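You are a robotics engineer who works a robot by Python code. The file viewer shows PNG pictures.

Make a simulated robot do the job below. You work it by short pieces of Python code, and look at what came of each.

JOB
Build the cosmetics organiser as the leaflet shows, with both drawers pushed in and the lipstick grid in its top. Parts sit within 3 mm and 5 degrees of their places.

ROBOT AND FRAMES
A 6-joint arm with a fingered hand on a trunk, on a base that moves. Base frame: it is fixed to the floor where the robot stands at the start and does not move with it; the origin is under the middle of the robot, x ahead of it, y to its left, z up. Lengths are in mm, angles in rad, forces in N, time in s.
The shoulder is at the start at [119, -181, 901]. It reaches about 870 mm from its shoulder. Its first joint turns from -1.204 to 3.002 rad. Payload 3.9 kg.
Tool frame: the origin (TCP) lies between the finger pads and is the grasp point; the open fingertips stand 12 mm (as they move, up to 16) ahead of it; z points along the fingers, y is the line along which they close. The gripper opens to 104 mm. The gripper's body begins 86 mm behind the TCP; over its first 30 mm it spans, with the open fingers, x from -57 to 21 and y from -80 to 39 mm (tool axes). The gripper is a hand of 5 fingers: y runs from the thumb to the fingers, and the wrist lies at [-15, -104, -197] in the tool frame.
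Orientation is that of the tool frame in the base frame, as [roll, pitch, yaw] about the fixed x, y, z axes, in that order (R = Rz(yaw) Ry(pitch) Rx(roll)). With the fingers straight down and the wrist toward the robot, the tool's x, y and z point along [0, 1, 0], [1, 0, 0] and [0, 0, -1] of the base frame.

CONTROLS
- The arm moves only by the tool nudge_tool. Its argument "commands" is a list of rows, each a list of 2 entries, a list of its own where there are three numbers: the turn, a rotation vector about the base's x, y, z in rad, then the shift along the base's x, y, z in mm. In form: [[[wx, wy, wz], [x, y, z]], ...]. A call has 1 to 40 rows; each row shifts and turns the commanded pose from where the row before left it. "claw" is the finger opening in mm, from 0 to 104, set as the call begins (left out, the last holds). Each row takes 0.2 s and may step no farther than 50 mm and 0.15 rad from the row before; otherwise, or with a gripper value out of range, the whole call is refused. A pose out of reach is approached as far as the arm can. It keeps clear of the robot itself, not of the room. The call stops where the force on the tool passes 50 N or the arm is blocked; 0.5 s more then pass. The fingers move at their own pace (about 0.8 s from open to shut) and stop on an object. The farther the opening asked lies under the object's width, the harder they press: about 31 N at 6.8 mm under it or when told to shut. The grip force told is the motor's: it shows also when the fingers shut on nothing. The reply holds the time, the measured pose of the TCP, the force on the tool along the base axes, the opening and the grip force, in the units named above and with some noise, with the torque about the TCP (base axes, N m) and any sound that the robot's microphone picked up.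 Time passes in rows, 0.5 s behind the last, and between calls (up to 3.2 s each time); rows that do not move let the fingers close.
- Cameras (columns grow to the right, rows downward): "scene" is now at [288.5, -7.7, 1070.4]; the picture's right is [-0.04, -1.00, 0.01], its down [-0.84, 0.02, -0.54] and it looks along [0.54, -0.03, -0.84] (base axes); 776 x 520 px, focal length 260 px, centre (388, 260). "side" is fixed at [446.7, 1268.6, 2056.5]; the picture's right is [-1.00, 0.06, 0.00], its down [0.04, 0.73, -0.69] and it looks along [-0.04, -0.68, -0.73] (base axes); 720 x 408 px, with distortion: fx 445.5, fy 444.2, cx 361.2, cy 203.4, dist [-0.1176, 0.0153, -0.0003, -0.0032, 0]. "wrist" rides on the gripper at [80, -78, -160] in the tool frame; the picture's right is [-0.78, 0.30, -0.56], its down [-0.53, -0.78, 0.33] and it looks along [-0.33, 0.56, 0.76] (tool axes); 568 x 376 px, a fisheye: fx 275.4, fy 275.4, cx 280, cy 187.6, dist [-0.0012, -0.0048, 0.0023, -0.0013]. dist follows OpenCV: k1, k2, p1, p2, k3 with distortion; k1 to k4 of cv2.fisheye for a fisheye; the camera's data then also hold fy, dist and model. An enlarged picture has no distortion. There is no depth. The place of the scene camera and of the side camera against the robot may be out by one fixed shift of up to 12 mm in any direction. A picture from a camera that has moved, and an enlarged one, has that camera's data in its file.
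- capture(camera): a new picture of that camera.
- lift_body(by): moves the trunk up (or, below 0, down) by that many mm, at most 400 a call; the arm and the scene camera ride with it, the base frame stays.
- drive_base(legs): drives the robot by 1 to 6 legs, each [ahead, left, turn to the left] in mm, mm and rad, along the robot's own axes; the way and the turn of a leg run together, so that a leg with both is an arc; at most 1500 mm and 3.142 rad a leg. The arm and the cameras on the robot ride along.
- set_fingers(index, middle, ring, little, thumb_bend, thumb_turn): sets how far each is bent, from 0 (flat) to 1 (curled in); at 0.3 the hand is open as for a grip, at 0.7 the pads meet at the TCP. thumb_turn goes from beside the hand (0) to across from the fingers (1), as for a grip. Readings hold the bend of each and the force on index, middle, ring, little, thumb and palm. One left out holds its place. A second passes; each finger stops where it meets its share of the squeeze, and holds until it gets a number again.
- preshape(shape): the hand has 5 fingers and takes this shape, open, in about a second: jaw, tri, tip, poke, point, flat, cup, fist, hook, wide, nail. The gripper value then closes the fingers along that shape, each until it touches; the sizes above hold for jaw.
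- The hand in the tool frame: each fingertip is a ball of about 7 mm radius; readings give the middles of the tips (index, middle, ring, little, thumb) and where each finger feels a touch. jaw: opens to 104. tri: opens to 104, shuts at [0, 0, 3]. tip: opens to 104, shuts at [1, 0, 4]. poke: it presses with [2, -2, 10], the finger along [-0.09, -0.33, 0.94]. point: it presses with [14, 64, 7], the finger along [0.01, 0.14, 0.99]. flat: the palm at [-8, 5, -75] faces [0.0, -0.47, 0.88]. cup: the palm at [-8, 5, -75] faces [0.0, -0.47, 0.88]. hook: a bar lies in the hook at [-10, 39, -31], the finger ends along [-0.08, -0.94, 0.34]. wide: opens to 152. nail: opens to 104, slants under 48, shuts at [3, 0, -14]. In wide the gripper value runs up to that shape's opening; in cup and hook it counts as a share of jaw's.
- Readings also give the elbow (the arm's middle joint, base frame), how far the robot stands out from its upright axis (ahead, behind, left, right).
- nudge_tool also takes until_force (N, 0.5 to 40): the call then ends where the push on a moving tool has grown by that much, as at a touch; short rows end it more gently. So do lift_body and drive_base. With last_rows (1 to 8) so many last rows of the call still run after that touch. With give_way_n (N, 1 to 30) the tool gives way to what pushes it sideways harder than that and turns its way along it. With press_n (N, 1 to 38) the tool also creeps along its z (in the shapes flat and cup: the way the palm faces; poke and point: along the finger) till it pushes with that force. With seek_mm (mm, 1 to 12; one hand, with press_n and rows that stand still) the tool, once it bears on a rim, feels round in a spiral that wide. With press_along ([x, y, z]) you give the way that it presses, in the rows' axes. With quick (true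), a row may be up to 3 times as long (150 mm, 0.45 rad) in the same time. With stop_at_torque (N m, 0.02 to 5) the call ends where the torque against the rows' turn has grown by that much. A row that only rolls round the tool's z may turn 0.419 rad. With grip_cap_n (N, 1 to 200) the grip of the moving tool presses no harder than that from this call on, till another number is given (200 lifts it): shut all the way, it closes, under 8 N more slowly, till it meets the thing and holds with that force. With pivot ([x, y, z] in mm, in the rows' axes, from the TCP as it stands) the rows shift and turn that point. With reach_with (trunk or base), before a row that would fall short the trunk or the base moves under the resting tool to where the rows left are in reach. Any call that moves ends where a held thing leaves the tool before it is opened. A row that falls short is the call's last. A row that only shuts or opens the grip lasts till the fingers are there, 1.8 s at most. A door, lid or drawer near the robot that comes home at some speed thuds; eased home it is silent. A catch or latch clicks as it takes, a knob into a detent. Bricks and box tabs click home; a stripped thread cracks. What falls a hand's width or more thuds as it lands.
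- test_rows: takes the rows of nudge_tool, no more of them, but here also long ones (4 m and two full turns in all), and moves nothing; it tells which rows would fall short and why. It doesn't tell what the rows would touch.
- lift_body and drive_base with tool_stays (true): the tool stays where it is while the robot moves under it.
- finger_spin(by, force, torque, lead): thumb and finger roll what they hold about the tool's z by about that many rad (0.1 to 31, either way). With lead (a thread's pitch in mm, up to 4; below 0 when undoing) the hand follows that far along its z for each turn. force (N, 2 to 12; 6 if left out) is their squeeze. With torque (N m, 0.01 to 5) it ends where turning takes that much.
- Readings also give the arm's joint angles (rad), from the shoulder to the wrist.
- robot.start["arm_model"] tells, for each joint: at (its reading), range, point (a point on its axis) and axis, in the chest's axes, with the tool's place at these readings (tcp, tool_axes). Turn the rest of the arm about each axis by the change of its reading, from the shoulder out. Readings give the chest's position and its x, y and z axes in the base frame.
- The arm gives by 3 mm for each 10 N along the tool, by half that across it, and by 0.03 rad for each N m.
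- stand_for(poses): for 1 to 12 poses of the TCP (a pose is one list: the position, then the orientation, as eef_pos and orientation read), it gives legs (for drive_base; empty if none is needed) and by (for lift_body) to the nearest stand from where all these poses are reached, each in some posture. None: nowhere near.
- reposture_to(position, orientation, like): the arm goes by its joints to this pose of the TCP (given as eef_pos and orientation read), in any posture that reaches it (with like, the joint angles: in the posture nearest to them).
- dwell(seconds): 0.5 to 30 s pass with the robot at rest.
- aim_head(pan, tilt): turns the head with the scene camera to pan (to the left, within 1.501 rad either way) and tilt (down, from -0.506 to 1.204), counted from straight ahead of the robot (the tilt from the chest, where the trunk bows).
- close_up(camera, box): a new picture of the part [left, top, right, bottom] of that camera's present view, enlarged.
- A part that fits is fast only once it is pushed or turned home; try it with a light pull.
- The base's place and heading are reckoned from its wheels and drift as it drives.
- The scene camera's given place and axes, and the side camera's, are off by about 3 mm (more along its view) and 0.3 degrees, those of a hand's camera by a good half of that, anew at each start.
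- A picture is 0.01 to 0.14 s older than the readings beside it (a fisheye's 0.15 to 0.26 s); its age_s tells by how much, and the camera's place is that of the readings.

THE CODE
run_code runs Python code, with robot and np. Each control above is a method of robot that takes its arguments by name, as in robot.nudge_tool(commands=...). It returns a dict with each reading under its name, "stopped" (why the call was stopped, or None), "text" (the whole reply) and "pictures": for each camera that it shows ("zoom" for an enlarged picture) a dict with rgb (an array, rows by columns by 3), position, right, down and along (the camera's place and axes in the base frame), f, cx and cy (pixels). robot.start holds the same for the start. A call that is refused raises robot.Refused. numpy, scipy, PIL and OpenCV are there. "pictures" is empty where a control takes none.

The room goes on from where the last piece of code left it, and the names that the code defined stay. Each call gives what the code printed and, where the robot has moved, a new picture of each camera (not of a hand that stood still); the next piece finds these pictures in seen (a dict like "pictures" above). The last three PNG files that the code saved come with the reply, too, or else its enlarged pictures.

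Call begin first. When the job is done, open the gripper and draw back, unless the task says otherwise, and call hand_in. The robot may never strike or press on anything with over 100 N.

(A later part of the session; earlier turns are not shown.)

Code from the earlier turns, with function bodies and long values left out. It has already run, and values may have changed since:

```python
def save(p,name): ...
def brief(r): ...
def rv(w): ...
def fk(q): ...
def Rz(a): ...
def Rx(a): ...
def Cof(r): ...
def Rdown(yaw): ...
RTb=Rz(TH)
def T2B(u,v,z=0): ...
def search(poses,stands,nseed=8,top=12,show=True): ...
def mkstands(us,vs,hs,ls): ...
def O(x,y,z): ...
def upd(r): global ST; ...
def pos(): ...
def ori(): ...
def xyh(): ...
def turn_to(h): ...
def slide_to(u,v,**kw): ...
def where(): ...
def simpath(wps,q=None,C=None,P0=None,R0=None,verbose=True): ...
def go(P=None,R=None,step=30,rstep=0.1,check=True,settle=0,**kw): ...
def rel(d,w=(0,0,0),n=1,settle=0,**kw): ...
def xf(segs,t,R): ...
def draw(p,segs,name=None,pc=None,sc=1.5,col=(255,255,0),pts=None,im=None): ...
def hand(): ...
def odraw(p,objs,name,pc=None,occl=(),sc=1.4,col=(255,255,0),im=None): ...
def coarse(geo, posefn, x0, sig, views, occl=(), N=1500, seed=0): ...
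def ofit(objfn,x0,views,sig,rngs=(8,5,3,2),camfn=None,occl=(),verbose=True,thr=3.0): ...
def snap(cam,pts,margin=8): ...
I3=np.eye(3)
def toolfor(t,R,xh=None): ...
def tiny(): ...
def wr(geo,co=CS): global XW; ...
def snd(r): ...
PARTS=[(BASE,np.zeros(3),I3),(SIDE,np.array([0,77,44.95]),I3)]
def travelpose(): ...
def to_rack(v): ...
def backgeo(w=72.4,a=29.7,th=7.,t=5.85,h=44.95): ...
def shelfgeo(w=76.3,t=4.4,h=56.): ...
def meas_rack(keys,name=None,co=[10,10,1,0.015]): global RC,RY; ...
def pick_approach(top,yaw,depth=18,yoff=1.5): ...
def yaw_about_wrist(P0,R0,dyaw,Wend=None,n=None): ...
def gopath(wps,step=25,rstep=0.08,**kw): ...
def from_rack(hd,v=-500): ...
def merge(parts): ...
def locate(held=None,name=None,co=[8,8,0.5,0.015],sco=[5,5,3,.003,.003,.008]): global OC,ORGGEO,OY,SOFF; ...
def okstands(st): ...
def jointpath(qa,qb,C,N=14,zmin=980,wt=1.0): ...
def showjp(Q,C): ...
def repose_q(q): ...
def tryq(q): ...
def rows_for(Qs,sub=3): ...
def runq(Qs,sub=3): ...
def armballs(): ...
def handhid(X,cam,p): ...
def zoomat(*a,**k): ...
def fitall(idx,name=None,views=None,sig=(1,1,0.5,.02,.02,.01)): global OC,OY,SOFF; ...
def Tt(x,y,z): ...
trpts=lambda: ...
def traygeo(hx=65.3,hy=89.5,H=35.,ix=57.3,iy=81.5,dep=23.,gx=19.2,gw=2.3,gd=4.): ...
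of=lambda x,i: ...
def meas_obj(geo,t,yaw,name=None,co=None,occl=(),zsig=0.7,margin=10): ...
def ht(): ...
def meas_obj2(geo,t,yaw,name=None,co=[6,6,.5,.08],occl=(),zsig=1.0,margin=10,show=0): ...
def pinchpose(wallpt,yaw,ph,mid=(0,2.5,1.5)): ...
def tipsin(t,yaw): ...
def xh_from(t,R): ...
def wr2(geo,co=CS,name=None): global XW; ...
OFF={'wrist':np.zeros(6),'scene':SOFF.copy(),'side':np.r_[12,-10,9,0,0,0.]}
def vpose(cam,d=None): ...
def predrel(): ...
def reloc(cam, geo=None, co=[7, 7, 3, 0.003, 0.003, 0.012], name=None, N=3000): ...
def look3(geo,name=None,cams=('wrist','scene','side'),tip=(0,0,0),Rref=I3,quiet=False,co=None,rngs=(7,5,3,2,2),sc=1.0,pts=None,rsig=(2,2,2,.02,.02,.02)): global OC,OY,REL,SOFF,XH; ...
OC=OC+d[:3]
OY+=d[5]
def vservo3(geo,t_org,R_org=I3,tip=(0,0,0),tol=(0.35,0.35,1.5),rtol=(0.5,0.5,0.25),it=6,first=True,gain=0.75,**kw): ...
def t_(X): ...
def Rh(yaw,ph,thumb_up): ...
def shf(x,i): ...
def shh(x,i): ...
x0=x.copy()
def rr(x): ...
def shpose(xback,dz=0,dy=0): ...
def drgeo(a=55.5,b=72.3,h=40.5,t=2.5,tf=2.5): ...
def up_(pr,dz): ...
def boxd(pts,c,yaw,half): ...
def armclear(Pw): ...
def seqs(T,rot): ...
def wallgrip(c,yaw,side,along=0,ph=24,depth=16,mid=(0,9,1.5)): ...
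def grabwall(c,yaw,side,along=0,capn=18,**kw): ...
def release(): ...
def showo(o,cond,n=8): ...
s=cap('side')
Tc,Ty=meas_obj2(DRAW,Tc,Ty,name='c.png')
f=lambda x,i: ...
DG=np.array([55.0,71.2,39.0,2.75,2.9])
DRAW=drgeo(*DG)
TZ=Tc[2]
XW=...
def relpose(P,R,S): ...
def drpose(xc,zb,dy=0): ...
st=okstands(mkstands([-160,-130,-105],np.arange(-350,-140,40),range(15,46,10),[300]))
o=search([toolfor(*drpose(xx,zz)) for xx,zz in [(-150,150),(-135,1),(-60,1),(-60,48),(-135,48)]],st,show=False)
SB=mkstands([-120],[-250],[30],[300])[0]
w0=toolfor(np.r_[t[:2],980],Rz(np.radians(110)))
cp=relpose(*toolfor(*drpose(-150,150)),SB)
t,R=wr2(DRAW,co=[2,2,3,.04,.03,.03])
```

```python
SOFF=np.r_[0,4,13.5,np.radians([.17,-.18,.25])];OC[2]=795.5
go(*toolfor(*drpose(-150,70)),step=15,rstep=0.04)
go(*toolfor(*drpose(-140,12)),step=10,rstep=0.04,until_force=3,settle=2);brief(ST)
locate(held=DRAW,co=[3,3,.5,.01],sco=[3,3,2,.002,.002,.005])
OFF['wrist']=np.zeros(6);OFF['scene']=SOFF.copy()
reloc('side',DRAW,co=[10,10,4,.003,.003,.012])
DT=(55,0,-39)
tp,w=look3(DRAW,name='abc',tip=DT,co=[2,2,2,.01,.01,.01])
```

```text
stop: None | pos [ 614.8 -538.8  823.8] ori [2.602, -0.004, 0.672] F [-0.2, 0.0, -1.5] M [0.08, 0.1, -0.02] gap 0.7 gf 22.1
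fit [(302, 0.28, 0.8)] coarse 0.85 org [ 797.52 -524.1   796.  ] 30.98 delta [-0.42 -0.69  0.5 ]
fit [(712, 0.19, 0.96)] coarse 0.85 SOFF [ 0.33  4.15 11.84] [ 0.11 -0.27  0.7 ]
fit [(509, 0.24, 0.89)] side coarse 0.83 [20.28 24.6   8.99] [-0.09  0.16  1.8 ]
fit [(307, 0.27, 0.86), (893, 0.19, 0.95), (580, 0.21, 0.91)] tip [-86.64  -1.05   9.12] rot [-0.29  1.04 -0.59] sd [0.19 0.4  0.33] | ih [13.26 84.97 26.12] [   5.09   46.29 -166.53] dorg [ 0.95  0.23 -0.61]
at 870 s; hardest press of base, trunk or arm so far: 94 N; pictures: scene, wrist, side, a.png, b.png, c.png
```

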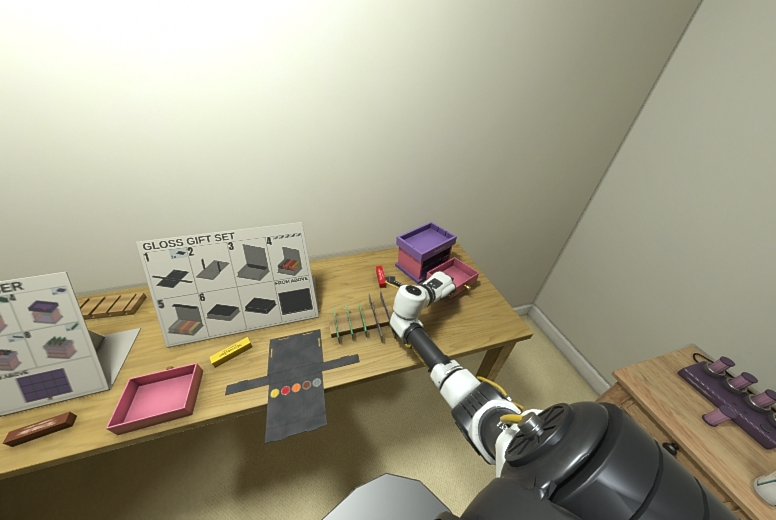

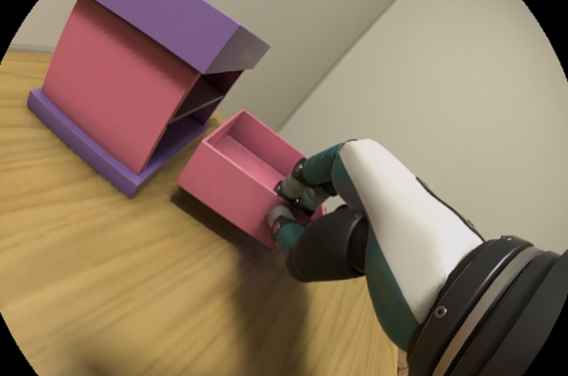

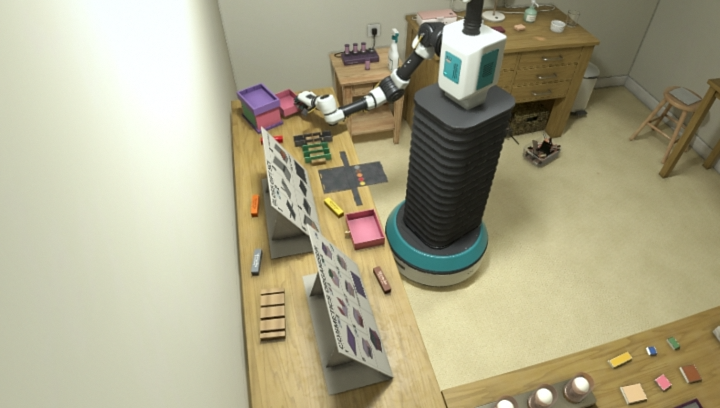

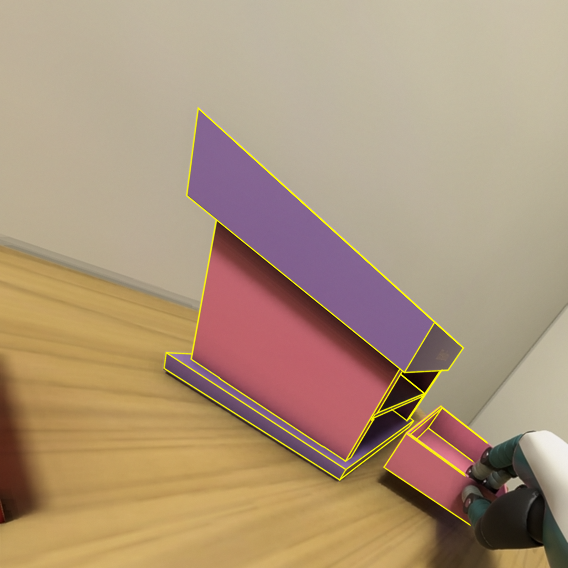

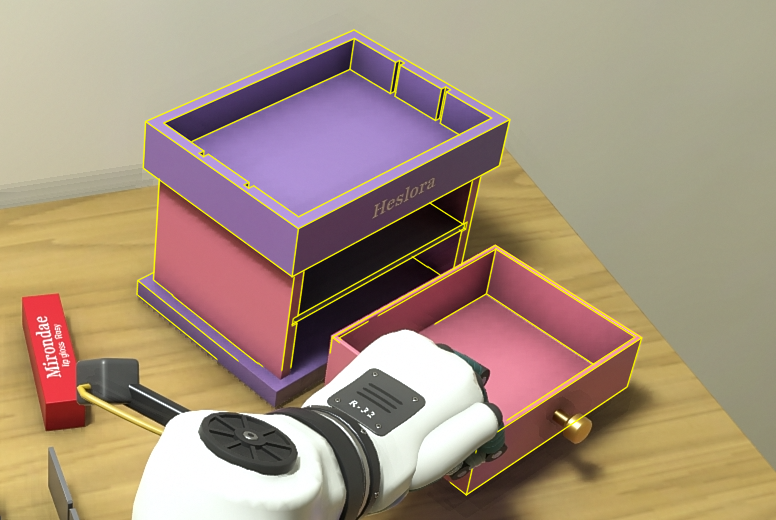

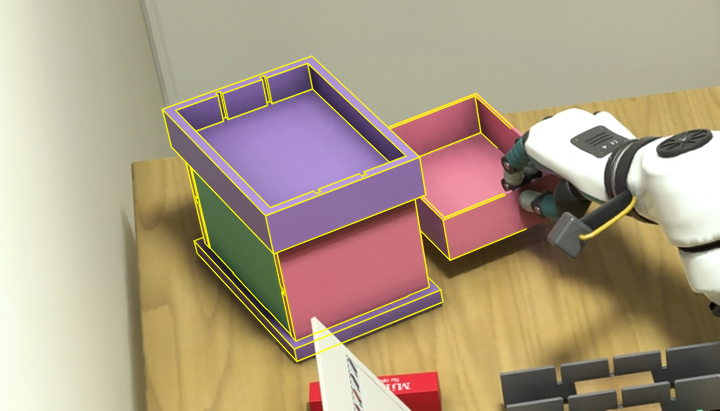

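```python
PT=[(-10,90,-12),(-10,90,124),(-65,-90,124),(-65,-90,-12),(-180,-72,45),(-180,72,0),(-180,-72,0),(-65,90,-12)]
ok=vservo3(DRAW,[-69,0,1.7],I3,DT,tol=(1.5,0.6,0.5),rtol=(0.35,0.7,0.5),first=False,name='ab-',pts=PT);print(ok)
```

```text
err [-17.64  -1.05   7.42] [-0.29  1.04 -0.59] [0.86, 0.95, 0.91]
  err [-1.52 -0.64  1.16] [-0.09 -0.02 -0.28] [0.8, 0.9, 0.9]
  err [-0.83 -0.31  0.63] [-0.07  0.   -0.29] [0.8, 0.89, 0.9]
  err [ 0.15  0.39 -0.07] [-0.05  0.02 -0.25] [0.76, 0.9, 0.9]
True
at 874 s; hardest press of base, trunk or arm so far: 94 N; pictures: scene, wrist, side, a.png, b.png
```

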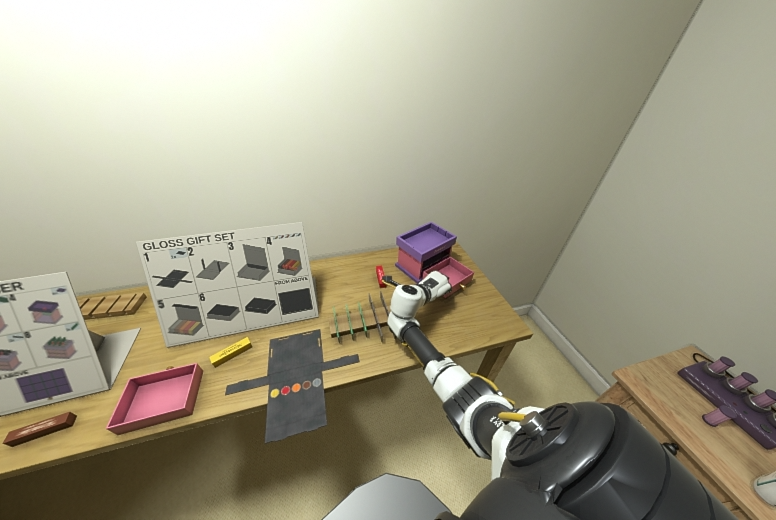

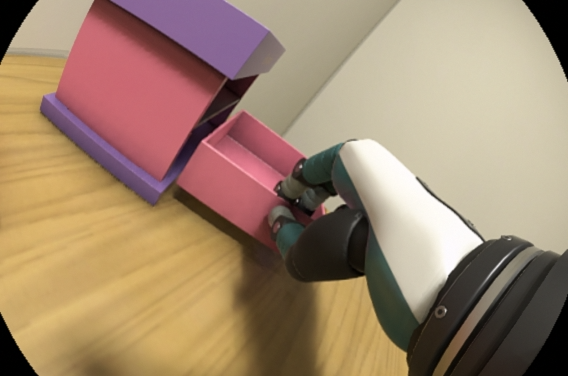

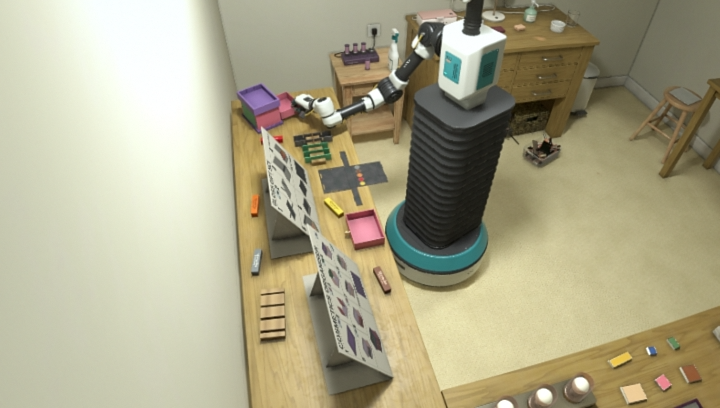

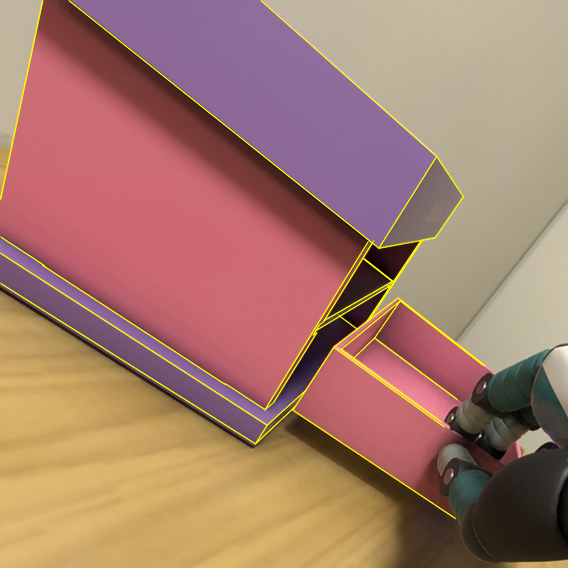

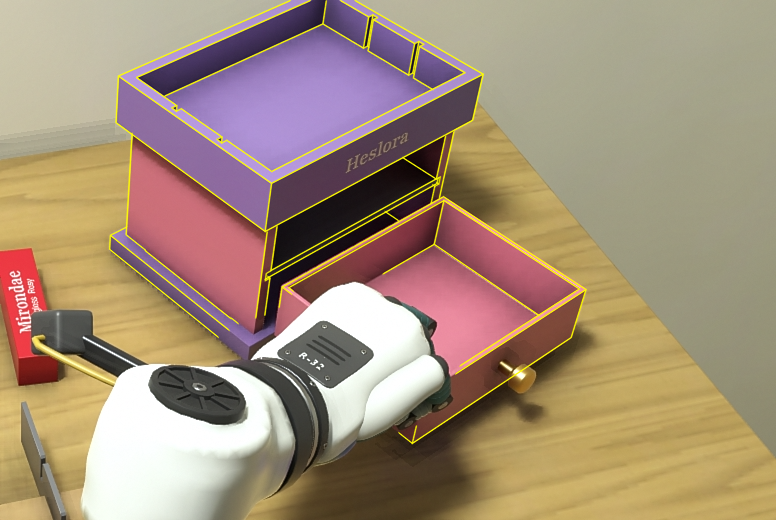

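```python
HB=np.array([(7,22,4,8),(12,35,-35,11),(14,28,-80,13),(6,13,-8,9),(3,-10,-25,11),(5,-40,-70,20),(-10,28,-80,13),(-28,28,-80,13),(-28,30,-35,10),(-45,15,-50,9),(-46,18,-88,12),(0,-20,-115,24),(80,-78,-160,27)],float)
def handorg(): return np.c_[(pos()+HB[:,:3]@ori().T-OC)@Rz(OY),HB[:,3]]
def handclr(dx=0):
    h=handorg();h[:,0]+=dx
    return np.round(np.minimum(boxd(h[:,:3],np.array([0,0,107.]),0,np.array([65.4,89.4,17.2])),boxd(h[:,:3],np.array([0,0,45.]),0,np.array([59.6,81,45])))-h[:,3])
X=Rz(OY)[:,0];print(handorg()[:6].round(0));print(handclr(50),handclr(60))
rel(X*22+Rz(OY)@np.array([0,-.3,0]),n=14,until_force=2,settle=2);brief(ST)
tp,w=look3(DRAW,name='ab-',tip=DT,pts=PT,rngs=(4,3,2),rsig=(1.5,1,1,.01,.01,.01))
```

```text
[[-138.   64.   28.    8.]
 [-135.   73.   68.   11.]
 [-138.  103.  103.   13.]
 [-141.   78.   34.    9.]
 [-147.  105.   36.   11.]
 [-153.  154.   59.   20.]]
[ 20.  14.  13.  22.  34.  61.  34.  51.  55.  73.  73.  59. 126.] [ 10.   4.   5.  12.  26.  57.  25.  42.  46.  63.  64.  54. 126.]
stop: None | pos [ 647.7 -518.   815.5] ori [2.599, -0.026, 0.681] F [0.2, 1.0, -1.1] M [0.07, 0.08, 0.0] gap 0.7 gf 21.9
fit [(296, 0.26, 0.99), (766, 0.19, 0.94), (560, 0.21, 0.91)] tip [-47.16  -1.01   1.41] rot [-0.06  0.15 -0.27] sd [0.26 0.46 0.37] | ih [12.79 85.19 26.52] [   5.28   46.23 -166.66] dorg [ 0.49  0.23 -0.67]
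at 877 s; hardest press of base, trunk or arm so far: 94 N; pictures: scene, wrist, side, a.png, b.png
```

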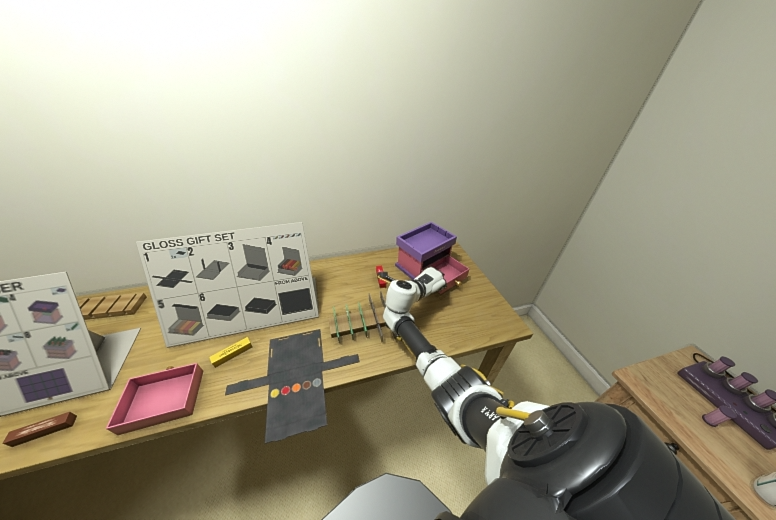

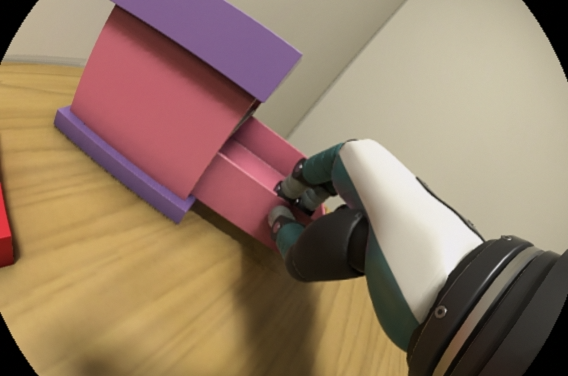

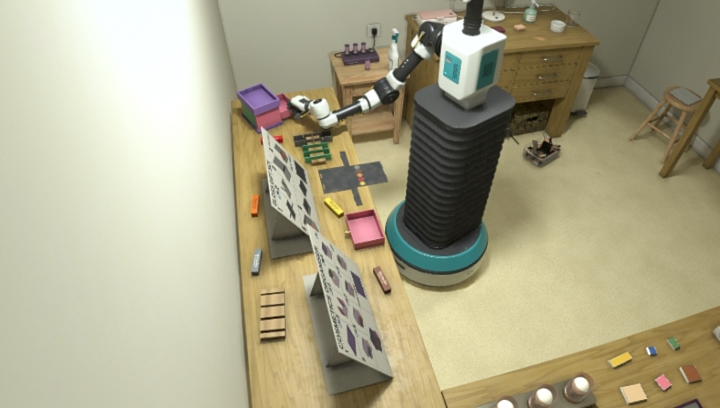

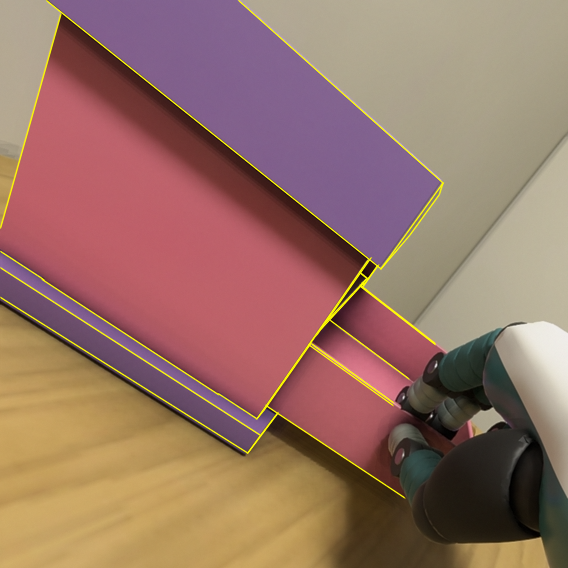

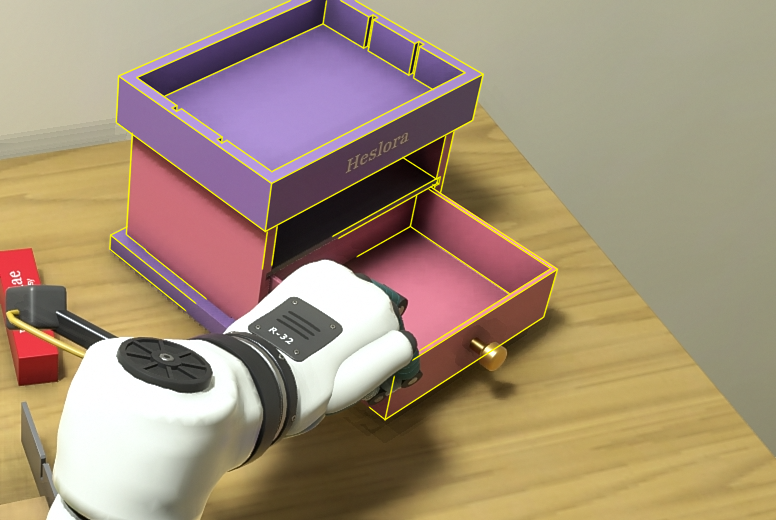

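```python
rel(X*34+Rz(OY)@np.array([0,.8,-0.8]),n=17,until_force=2,settle=2);brief(ST);print(handclr())
tp,w=look3(DRAW,name='---',tip=DT,pts=PT,rngs=(4,3,2),rsig=(1.5,1,1,.01,.01,.01))
release();print(tipsin(OC,OY)[[0,1,4]])
rel(-X*7+[0,0,6],n=3,until_force=2)
if not ST['stopped']: rel([0,0,38],n=10,until_force=2)
if not ST['stopped']: rel(-X*50+[0,0,5],n=6,until_force=2,settle=2)
brief(ST)
z=snap('scene',xf(np.array(PT,float),*vpose('scene')),margin=4);save(z,'a.png')
```

```text
stop: None | pos [ 677.4 -499.1  814.1] ori [2.599, -0.026, 0.681] F [-0.1, -0.4, -1.9] M [0.05, 0.08, -0.01] gap 0.7 gf 21.8
[ 13.   7.   7.  15.  28.  58.  27.  44.  48.  66.  67.  55. 126.]
fit [(312, 0.22, 0.96), (629, 0.18, 0.97), (534, 0.22, 0.92)] tip [-13.79   0.55   2.72] rot [-0.13  0.29 -0.36] sd [0.36 0.59 0.48] | ih [11.89 84.52 25.52] [   5.65   46.47 -166.34] dorg [-0.36  1.08  0.85]
fingers gap 27.3 bend [0.5, 0.5, 0.95, 0.96, 0.69, 1.0] ff [0.1, 0.0, 0.0, 0.0, 0.0, 0.1] tips [[6.0, 32.7, 4.0], [-11.2, 33.0, 3.1], [-25.1, -6.9, -55.9], [-37.6, -8.0, -61.7], [-0.6, -8.9, 3.2]]
   F [0.26, 0.24, 0.18] M [0.01, -0.01, -0.01] None
[[-80.89  55.25  33.99]
 [-97.99  53.2   34.45]
 [-91.58  90.1   12.88]]
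stop: None | pos [ 628.1 -529.5  863.5] ori [2.599, -0.026, 0.677] F [0.4, 0.0, -0.4] M [0.03, 0.0, -0.01] gap 27.3 gf 0.1
at 889 s; hardest press of base, trunk or arm so far: 94 N; pictures: scene, wrist, side, a.png
```

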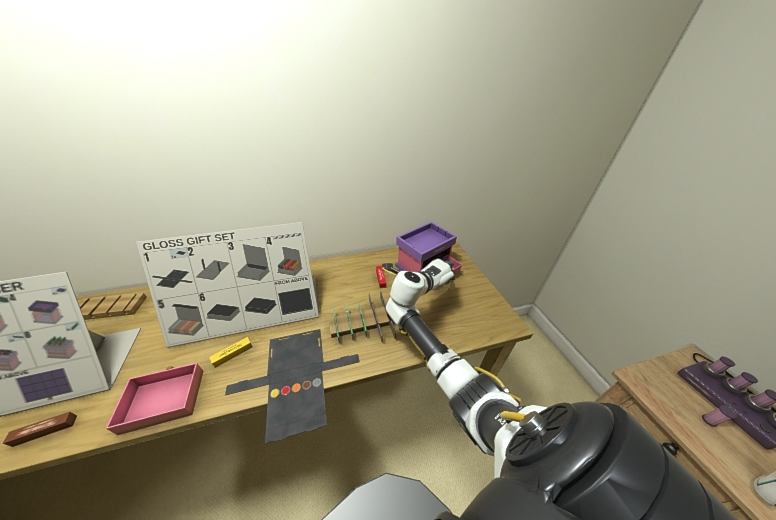

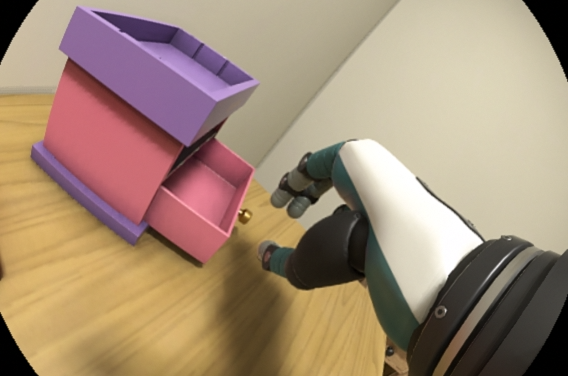

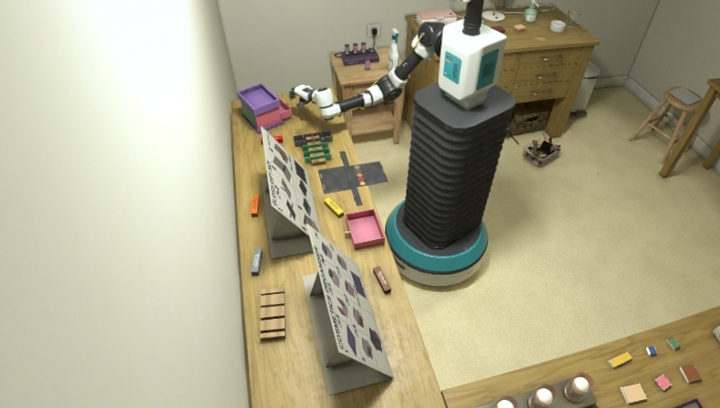

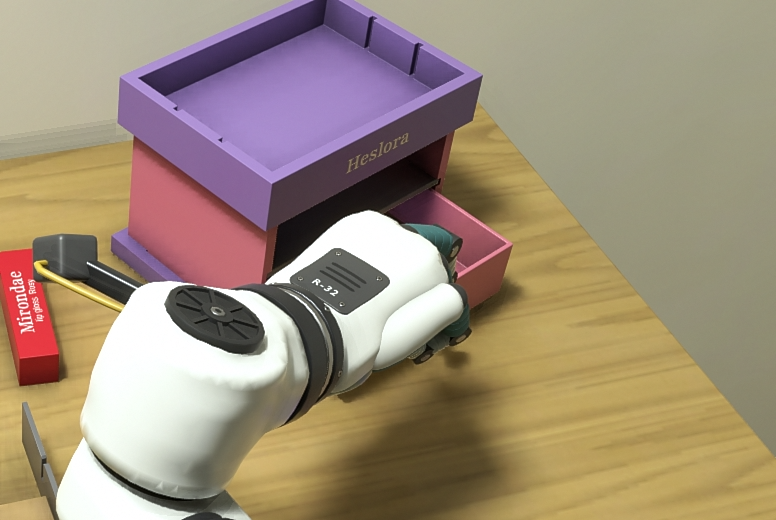

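```python
PARTS.append((DRAW,np.array([-68.,0,39.]),I3))
x=fitall([6],sig=(2,1,1,.01,.04,.02));g,t_,R_=PARTS[6];PARTS[6]=(g,t_+x[:3],rv(x[3:6])@R_)
td,Rd=OC+Rz(OY)@PARTS[6][1],Rz(OY)@PARTS[6][2]
z=snap('wrist',[td+Rd@np.array(p) for p in [(-50,0,0),(-90,0,-39),(-90,0,0),(-50,0,-39)]],margin=6)
draw(z,[(td+Rd@np.array([-55,0,-19.5]),td+Rd@np.array([-75,0,-19.5]))]+[(td+Rd@np.array([-k,0,-12]),td+Rd@np.array([-k,0,-27])) for k in (65,70,75)],'a.png',sc=1)
Rp=Rdown(OY-np.radians(50))@Rx(np.radians(-30))
print(simpath([(O(-165,0,75),Rp),(O(-165,0,18),Rp),(O(-85,0,18),Rp),(O(-85,0,65),Rp)]))
```

```text
fit [(269, 0.25, 0.89), (562, 0.17, 0.99)] 
part 6 dev [-1.06 -0.08  0.05] [-0.3  -0.79 -0.48]
dorg [-1.96 -0.85 -0.81] -0.02
sim fails at [ 632.6  -542.8   864.46] e [1.27] [ 0.9   0.19  1.21 -0.12 -1.12  0.83]
(False, array([ 0.29,  0.43,  0.  ,  1.26, -0.77, -1.3 ,  1.51]))
at 889 s; hardest press of base, trunk or arm so far: 94 N; pictures: a.png
```

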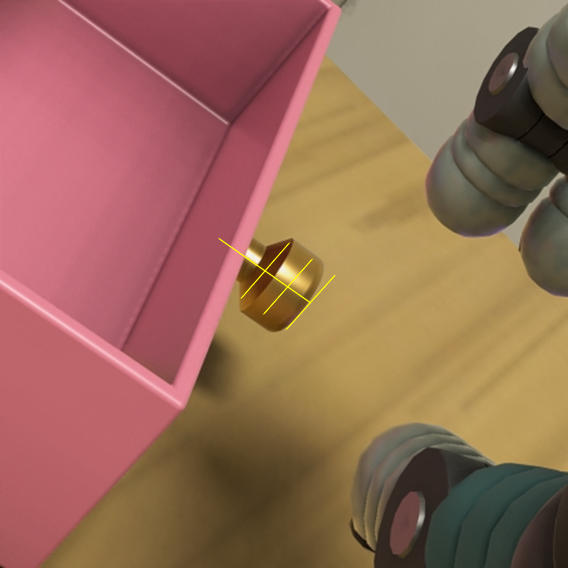

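```python
DPTS=np.array(PT,float)
PT=np.array(robot.start['arm_model']['point'],float)
C=Cof(ST);p,R,_=fk(ST['joint angles']);print(C[0]+C[1]@p-pos())
print(simpath([(O(-165,0,75),Rp),(O(-165,0,18),Rp),(O(-85,0,18),Rp),(O(-85,0,65),Rp)]))
```

```text
[-2.2  -0.74  4.32]
sim ok mar 0.71 sg 0.12 clr 120 [ 0.34  0.65  0.99 -0.44 -0.54  1.2 ]
(np.True_, array([ 0.34,  0.65,  0.  ,  0.99, -0.44, -0.54,  1.2 ]))
at 889 s; hardest press of base, trunk or arm so far: 94 N; pictures: none, as the robot has not moved
```

```python
upd(robot.set_fingers(index=0.6,middle=0.62,thumb_bend=0.72,thumb_turn=1.0));hand()
it=np.array([5.8,20.3,4.4])
def tipgo(x,y,z,R,**kw): return go(O(x,y,z)-R@it,R,**kw)
tipgo(-172,0,70,Rp,step=15,rstep=0.06);tipgo(-165,0,19.5,Rp,step=10,until_force=3,settle=2);print(tipsin(OC,OY)[[0,1,4]])
tipgo(-91,0,19.5,Rp,step=4,until_force=2.5,settle=3);brief(ST);ht();print(tipsin(OC,OY)[[0,1,4]],handclr())
g,t_,R_=PARTS[6];PARTS[6]=(g,np.array([tipsin(OC,OY)[0,0]+7+20+55,0,39.]),I3)
x=fitall([6],sig=(2,1,.5,.005,.005,.015),name='ab');print(PARTS[6][1]+x[:3])
```

```text
fingers gap 10.0 bend [0.6, 0.62, 0.95, 0.96, 0.73, 1.0] ff [0.1, 0.0, 0.0, 0.0, 0.0, 0.1] tips [[6.1, 20.0, 4.0], [-11.4, 17.4, 4.1], [-25.1, -6.9, -55.9], [-37.6, -8.0, -61.7], [0.9, -4.2, 1.5]]
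[[-163.4     0.77   19.35]
 [-178.24   -8.77   17.97]
 [-181.66   14.49    9.48]]
stop: None | pos [ 697.5 -569.3  806.4] ori [2.621, 0.0, 1.245] F [0.6, 0.1, 0.0] M [0.01, -0.02, 0.02] gap 9.4 gf 0.1
fingers gap 9.4 bend [0.6, 0.62, 0.95, 0.96, 0.73, 1.0] ff [0.1, 0.0, 0.1, 0.0, 0.0, 0.0] tips [[6.1, 20.0, 4.0], [-11.4, 17.4, 4.1], [-25.1, -6.9, -55.9], [-37.6, -8.0, -61.7], [0.9, -4.2, 1.5]]
   F [0.24, 0.16, -0.06] M [0.01, -0.02, 0.02] None
[[ -90.88    1.12   18.65]
 [-105.72   -8.41   17.27]
 [-109.14   14.84    8.78]] [21. 20. 29. 30. 49. 69. 47. 61. 54. 80. 84. 66. 88.]
fit [(603, 0.24, 0.79), (687, 0.2, 0.91)] 
part 6 dev [-1.76 -0.22  0.13] [ 0.12  0.12 -0.49]
dorg [ 2.3  -0.92  0.56] 0.1
[-10.64  -0.22  39.13]
at 900 s; hardest press of base, trunk or arm so far: 94 N; pictures: scene, wrist, side, a.png, b.png
```

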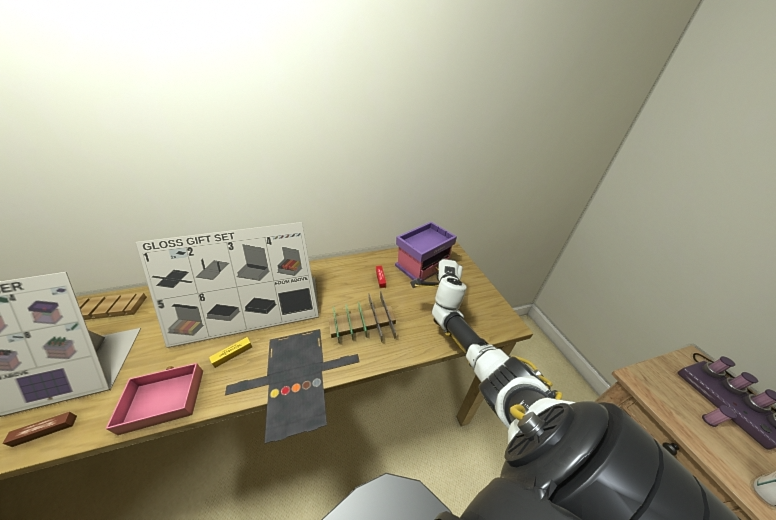

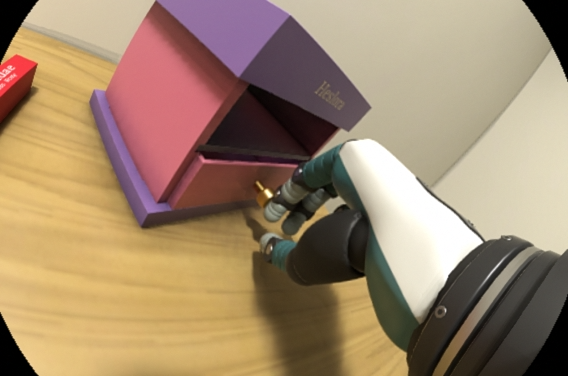

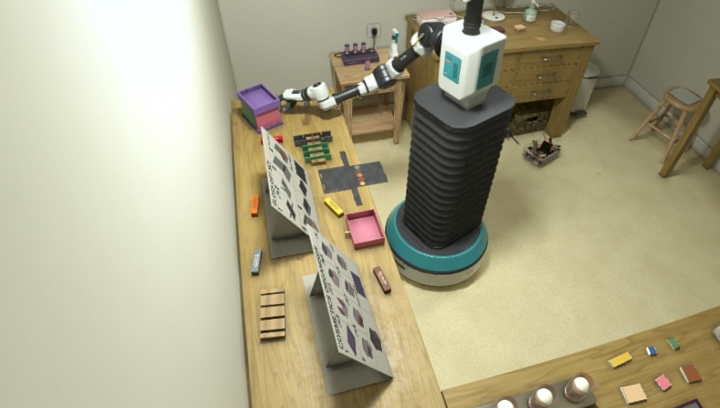

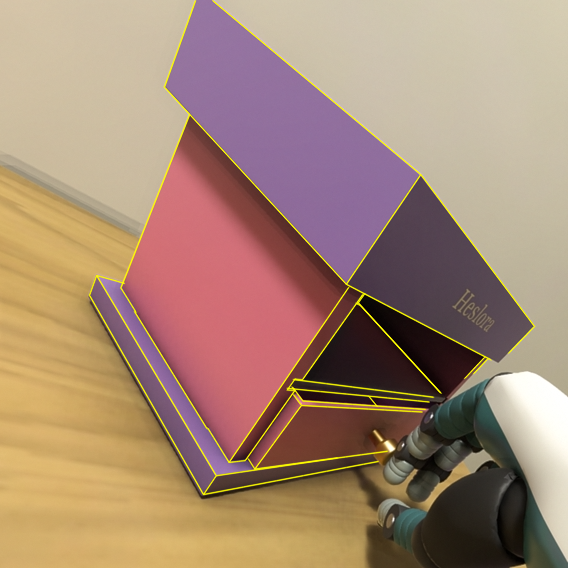

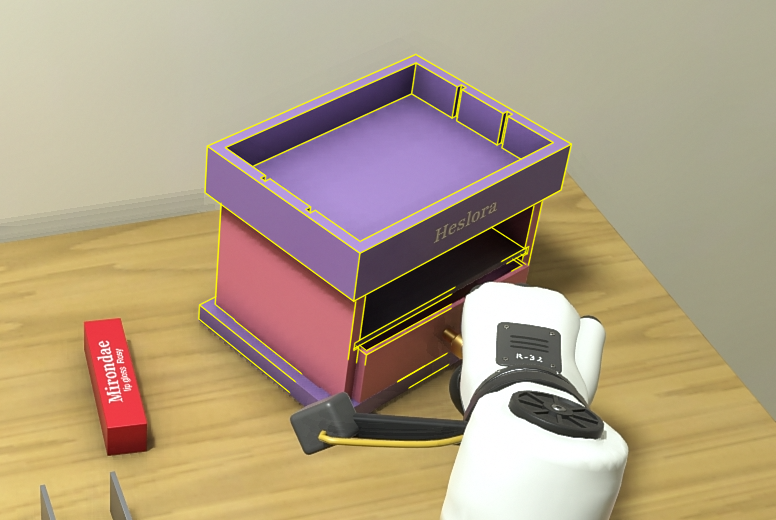

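```python
PARTS[6]=(DRAW,PARTS[6][1]+x[:3],rv(x[3:6]))
r=rel(X*6.5,n=8,until_force=2.5,settle=3);brief(ST);ht();snd(r)
PARTS[6]=(DRAW,PARTS[6][1]+[6.5,0,0],PARTS[6][2])
x=fitall([6],sig=(2,1,.5,.005,.005,.015),name='ab');print(PARTS[6][1]+x[:3]);PARTS[6]=(DRAW,PARTS[6][1]+x[:3],rv(x[3:6])@PARTS[6][2])
```

```text
stop: None | pos [ 703.8 -565.8  806.4] ori [2.621, 0.0, 1.245] F [-0.1, -0.4, 2.2] M [0.02, -0.03, -0.01] gap 9.2 gf 0.1
fingers gap 9.2 bend [0.6, 0.62, 0.95, 0.96, 0.73, 1.0] ff [0.1, 0.0, 0.0, 0.0, 0.0, 0.0] tips [[6.1, 20.0, 4.0], [-11.4, 17.4, 4.1], [-25.1, -6.9, -55.9], [-37.6, -8.0, -61.7], [0.9, -4.2, 1.5]]
   F [-0.59, 0.25, 0.23] M [0.02, -0.03, -0.01] None
fit [(570, 0.21, 0.84), (656, 0.17, 0.95)] 
part 6 dev [-0.5   0.    0.01] [-0.    0.03  0.2 ]
dorg [ 0.02 -0.05 -0.36] -0.1
[-4.64 -0.22 39.14]
at 903 s; hardest press of base, trunk or arm so far: 94 N; pictures: scene, wrist, side, a.png, b.png
```

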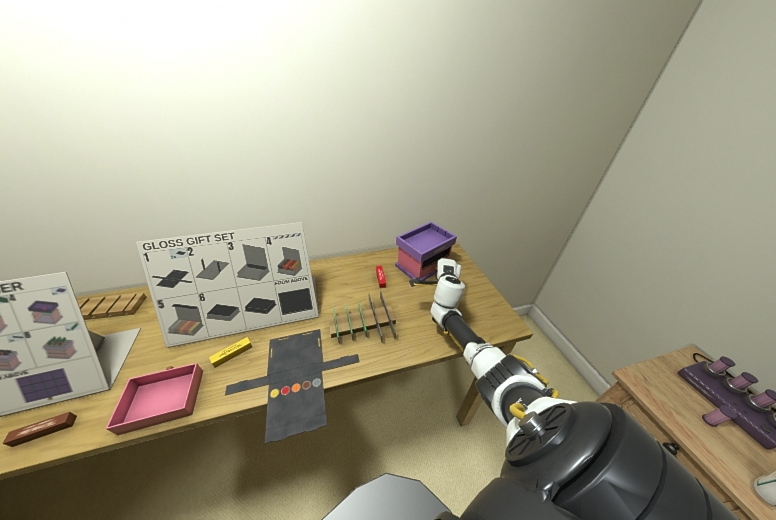

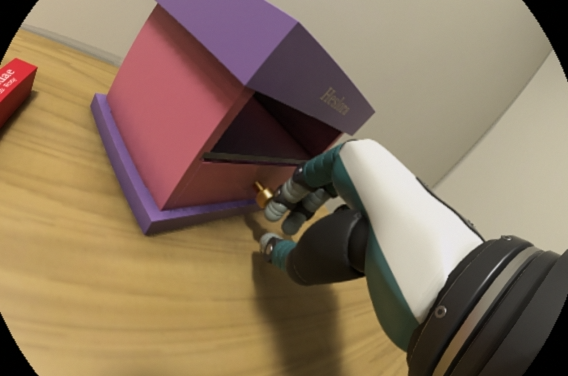

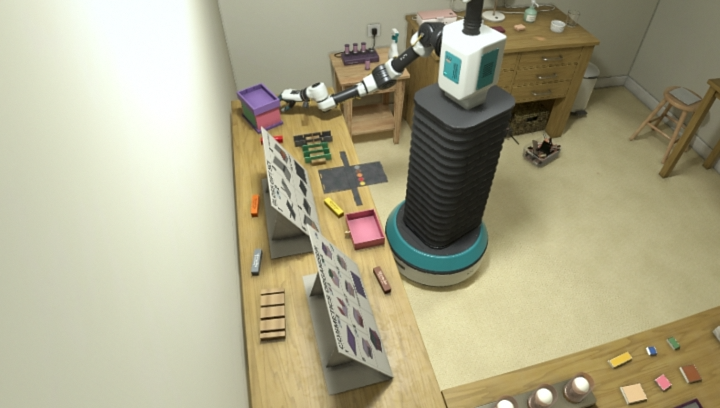

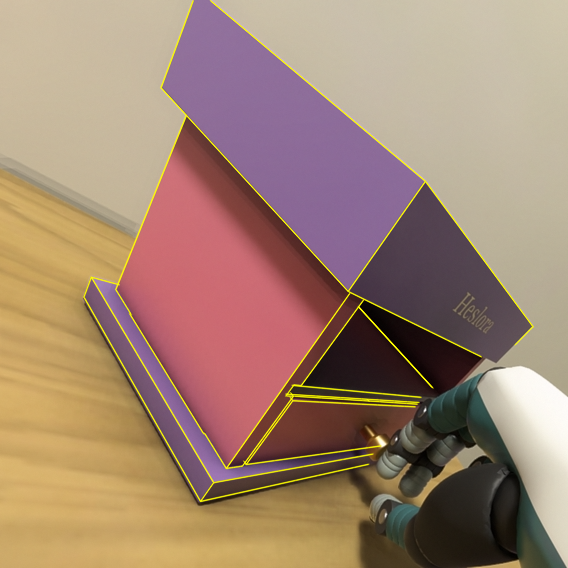

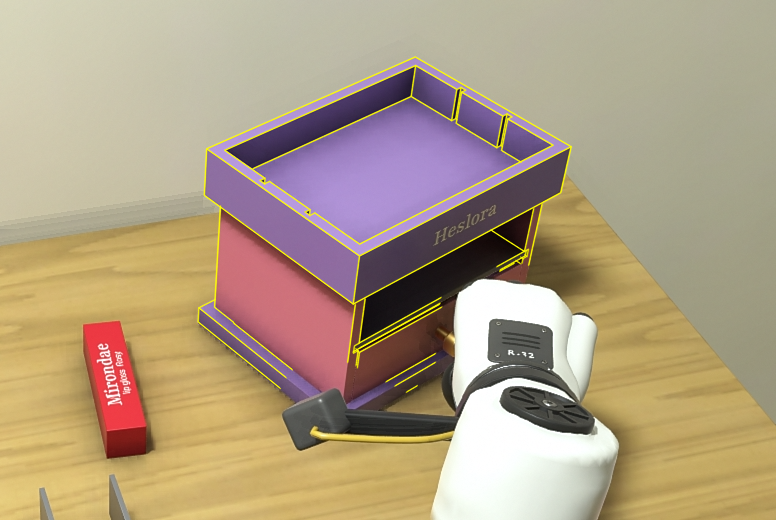

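```python
rel(-X*50,n=5);go(pos()+[0,0,190]-X*20);where()
upd(robot.aim_head(pan=0.35,tilt=0.75))
D1=np.array([372.,190,TZ]);z=snap('scene',[D1+[a,b,c] for a in (-100,100) for b in (-110,110) for c in (0,-40)],margin=4)
x0,s=coarse(DRAW,lambda x,i:(x[:3]+SOFF[:3],Rz(x[3])),np.r_[D1,np.radians(190)],[15,15,.1,.15],[z],N=4000);print(s)
f=lambda x,i:[(DRAW,x[:3]+SOFF[:3],Rz(x[3]))]
x=ofit(f,x0,[z],[3,3,.5,.03],rngs=(8,6,4,3,2));D1=x[:3].copy();D1Y=x[3];print(RTb.T@D1,np.degrees(D1Y));odraw(z,f(x,0),'a.png',sc=1)
g1=wallgrip(D1,D1Y,'L',-24,depth=19,ph=26,mid=(0,10,1.5))
st=okstands(mkstands(np.arange(-280,-99,45),np.arange(-450,101,50),range(40,131,15),[200,250,300]))
o=search([up_(g1,70),g1,up_(wallgrip(D1,D1Y,'L',-24,ph=32),160)],st,show=False);showo(o,lambda qs:qs[0][5]<0 and abs(qs[0][4])<1.9 and qs[0][1]<1.3,10)
```

```text
sim fails at [ 645.27 -602.14  971.06] e [0.16] [-0.77  1.72  1.66 -0.08 -0.82  2.31]
Traceback (most recent call last):
  File "code182", line 1, in <module>
    rel(-X*50,n=5);go(pos()+[0,0,190]-X*20);where()
                   ~~^^^^^^^^^^^^^^^^^^^^^^
  File "code16", line 43, in go
    if not ok: simpath([(P,R)]); raise Exception('path not ok')
                                 ^^^^^^^^^^^^^^^^^^^^^^^^^^^^^^
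Exception: path not ok
at 904 s; hardest press of base, trunk or arm so far: 94 N; pictures: scene, wrist, side
```

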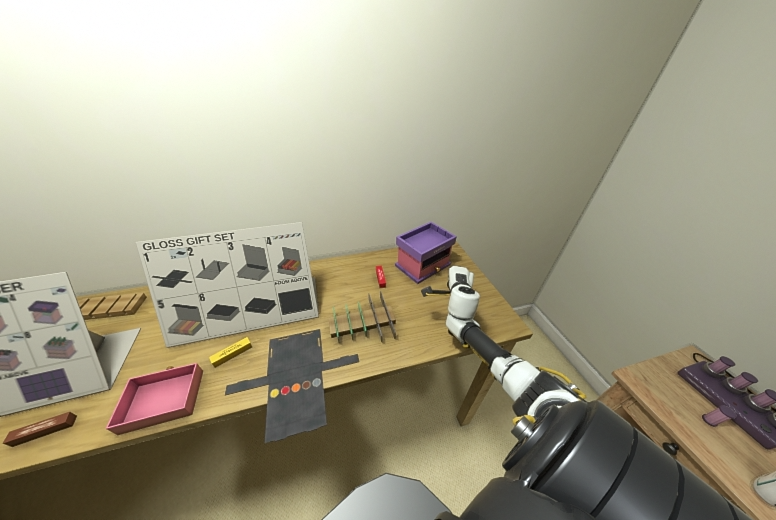

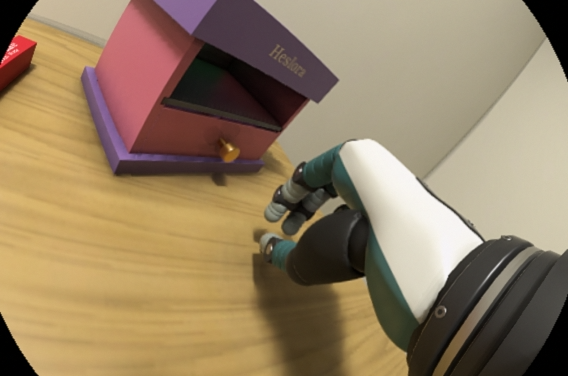

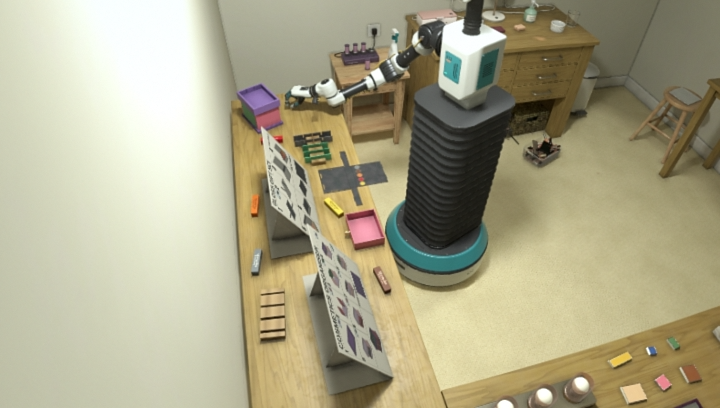

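```python
where()
Pq,Rq=T2B(470,-540,990),Rdown(OY-np.radians(70))@Rx(np.radians(-25))
print(simpath([(Pq,Rq)]));go(Pq,Rq);where()
upd(robot.aim_head(pan=0.35,tilt=0.75))
D1=np.array([372.,190,TZ]);z=snap('scene',[D1+[a,b,c] for a in (-100,100) for b in (-110,110) for c in (0,-40)],margin=4)
x0,s=coarse(DRAW,lambda x,i:(x[:3]+SOFF[:3],Rz(x[3])),np.r_[D1,np.radians(190)],[15,15,.1,.15],[z],N=4000);print(s)
f=lambda x,i:[(DRAW,x[:3]+SOFF[:3],Rz(x[3]))]
x=ofit(f,x0,[z],[3,3,.5,.03],rngs=(8,6,4,3,2));D1=x[:3].copy();D1Y=x[3];print(RTb.T@D1,np.degrees(D1Y));odraw(z,f(x,0),'a.png',sc=1)
g1=wallgrip(D1,D1Y,'L',-24,depth=19,ph=26,mid=(0,10,1.5))
st=okstands(mkstands(np.arange(-280,-99,45),np.arange(-450,101,50),range(40,131,15),[200,250,300]))
o=search([up_(g1,70),g1,up_(wallgrip(D1,D1Y,'L',-24,ph=32),160)],st,show=False);showo(o,lambda qs:qs[0][5]<0 and abs(qs[0][4])<1.9 and qs[0][1]<1.3,10)
```

```text
robot uv [-114.38 -247.3 ] hd 30.4 lift 300.0 q [ 0.05  0.7   1.13 -0.57 -0.53  1.52] tcp uv [ 546.87 -698.78  808.2 ] elbow uv [  71.46 -601.35  989.4 ]
sim ok mar 0.37 sg 0.27 clr 160 [ 0.27  0.38  1.89 -0.6  -1.63  1.  ]
(np.True_, array([ 0.27,  0.38,  0.  ,  1.89, -0.6 , -1.63,  1.  ]))
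robot uv [-114.38 -247.3 ] hd 30.4 lift 300.0 q [ 0.26  0.38  1.91 -0.61 -1.63  1.  ] tcp uv [ 470.76 -540.15  990.5 ] elbow uv [ 101.18 -493.87  948.6 ]
0.8636945967663362
fit [(425, 0.27, 0.93)] [393.64 138.93 822.62] 189.9200429616951
[-100. -350.] 85 300 sc 0.89 [ 0.04  0.74  1.73  0.99 -0.62 -0.26] [-0.03  0.96  1.9   0.96 -0.49  0.02]
[-145. -400.] 85 250 sc 0.89 [ 0.32  0.76  1.59  1.08 -0.77 -0.34] [ 0.31  0.91  1.74  1.13 -0.71 -0.17]
[-100. -400.] 85 300 sc 0.89 [ 0.24  0.59  1.58  0.94 -0.73 -0.37] [ 0.22  0.73  1.77  0.95 -0.71 -0.18]
[-145. -450.] 85 250 sc 0.89 [ 0.52  0.6   1.41  0.99 -0.86 -0.45] [ 0.53  0.7   1.58  1.03 -0.87 -0.3 ]
[-190. -350.] 85 250 sc 0.89 [ 0.18  0.98  1.57  1.39 -0.63 -0.45] [ 0.09  1.25  1.71  1.54 -0.44 -0.31]
[-100. -450.] 85 300 sc 0.89 [ 0.42  0.47  1.4   0.89 -0.78 -0.48] [ 0.42  0.57  1.6   0.89 -0.81 -0.31]
[-145. -350.] 85 300 sc 0.89 [ 0.12  0.81  1.59  1.2  -0.62 -0.44] [ 0.03  1.02  1.77  1.23 -0.48 -0.21]
[-100. -200.] 70 300 sc 0.89 [-0.08  0.79  1.91  1.21 -0.66 -0.46] [-0.18  1.11  2.08  1.25 -0.4  -0.19]
[-100. -250.] 70 300 sc 0.89 [ 0.11  0.59  1.82  1.08 -0.83 -0.51] [ 0.09  0.77  1.98  1.14 -0.75 -0.3 ]
[-190. -400.] 85 250 sc 0.89 [ 0.42  0.79  1.41  1.23 -0.8  -0.52] [ 0.41  0.93  1.57  1.3  -0.75 -0.37]
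at 908 s; hardest press of base, trunk or arm so far: 94 N; pictures: scene, wrist, side, a.png
```

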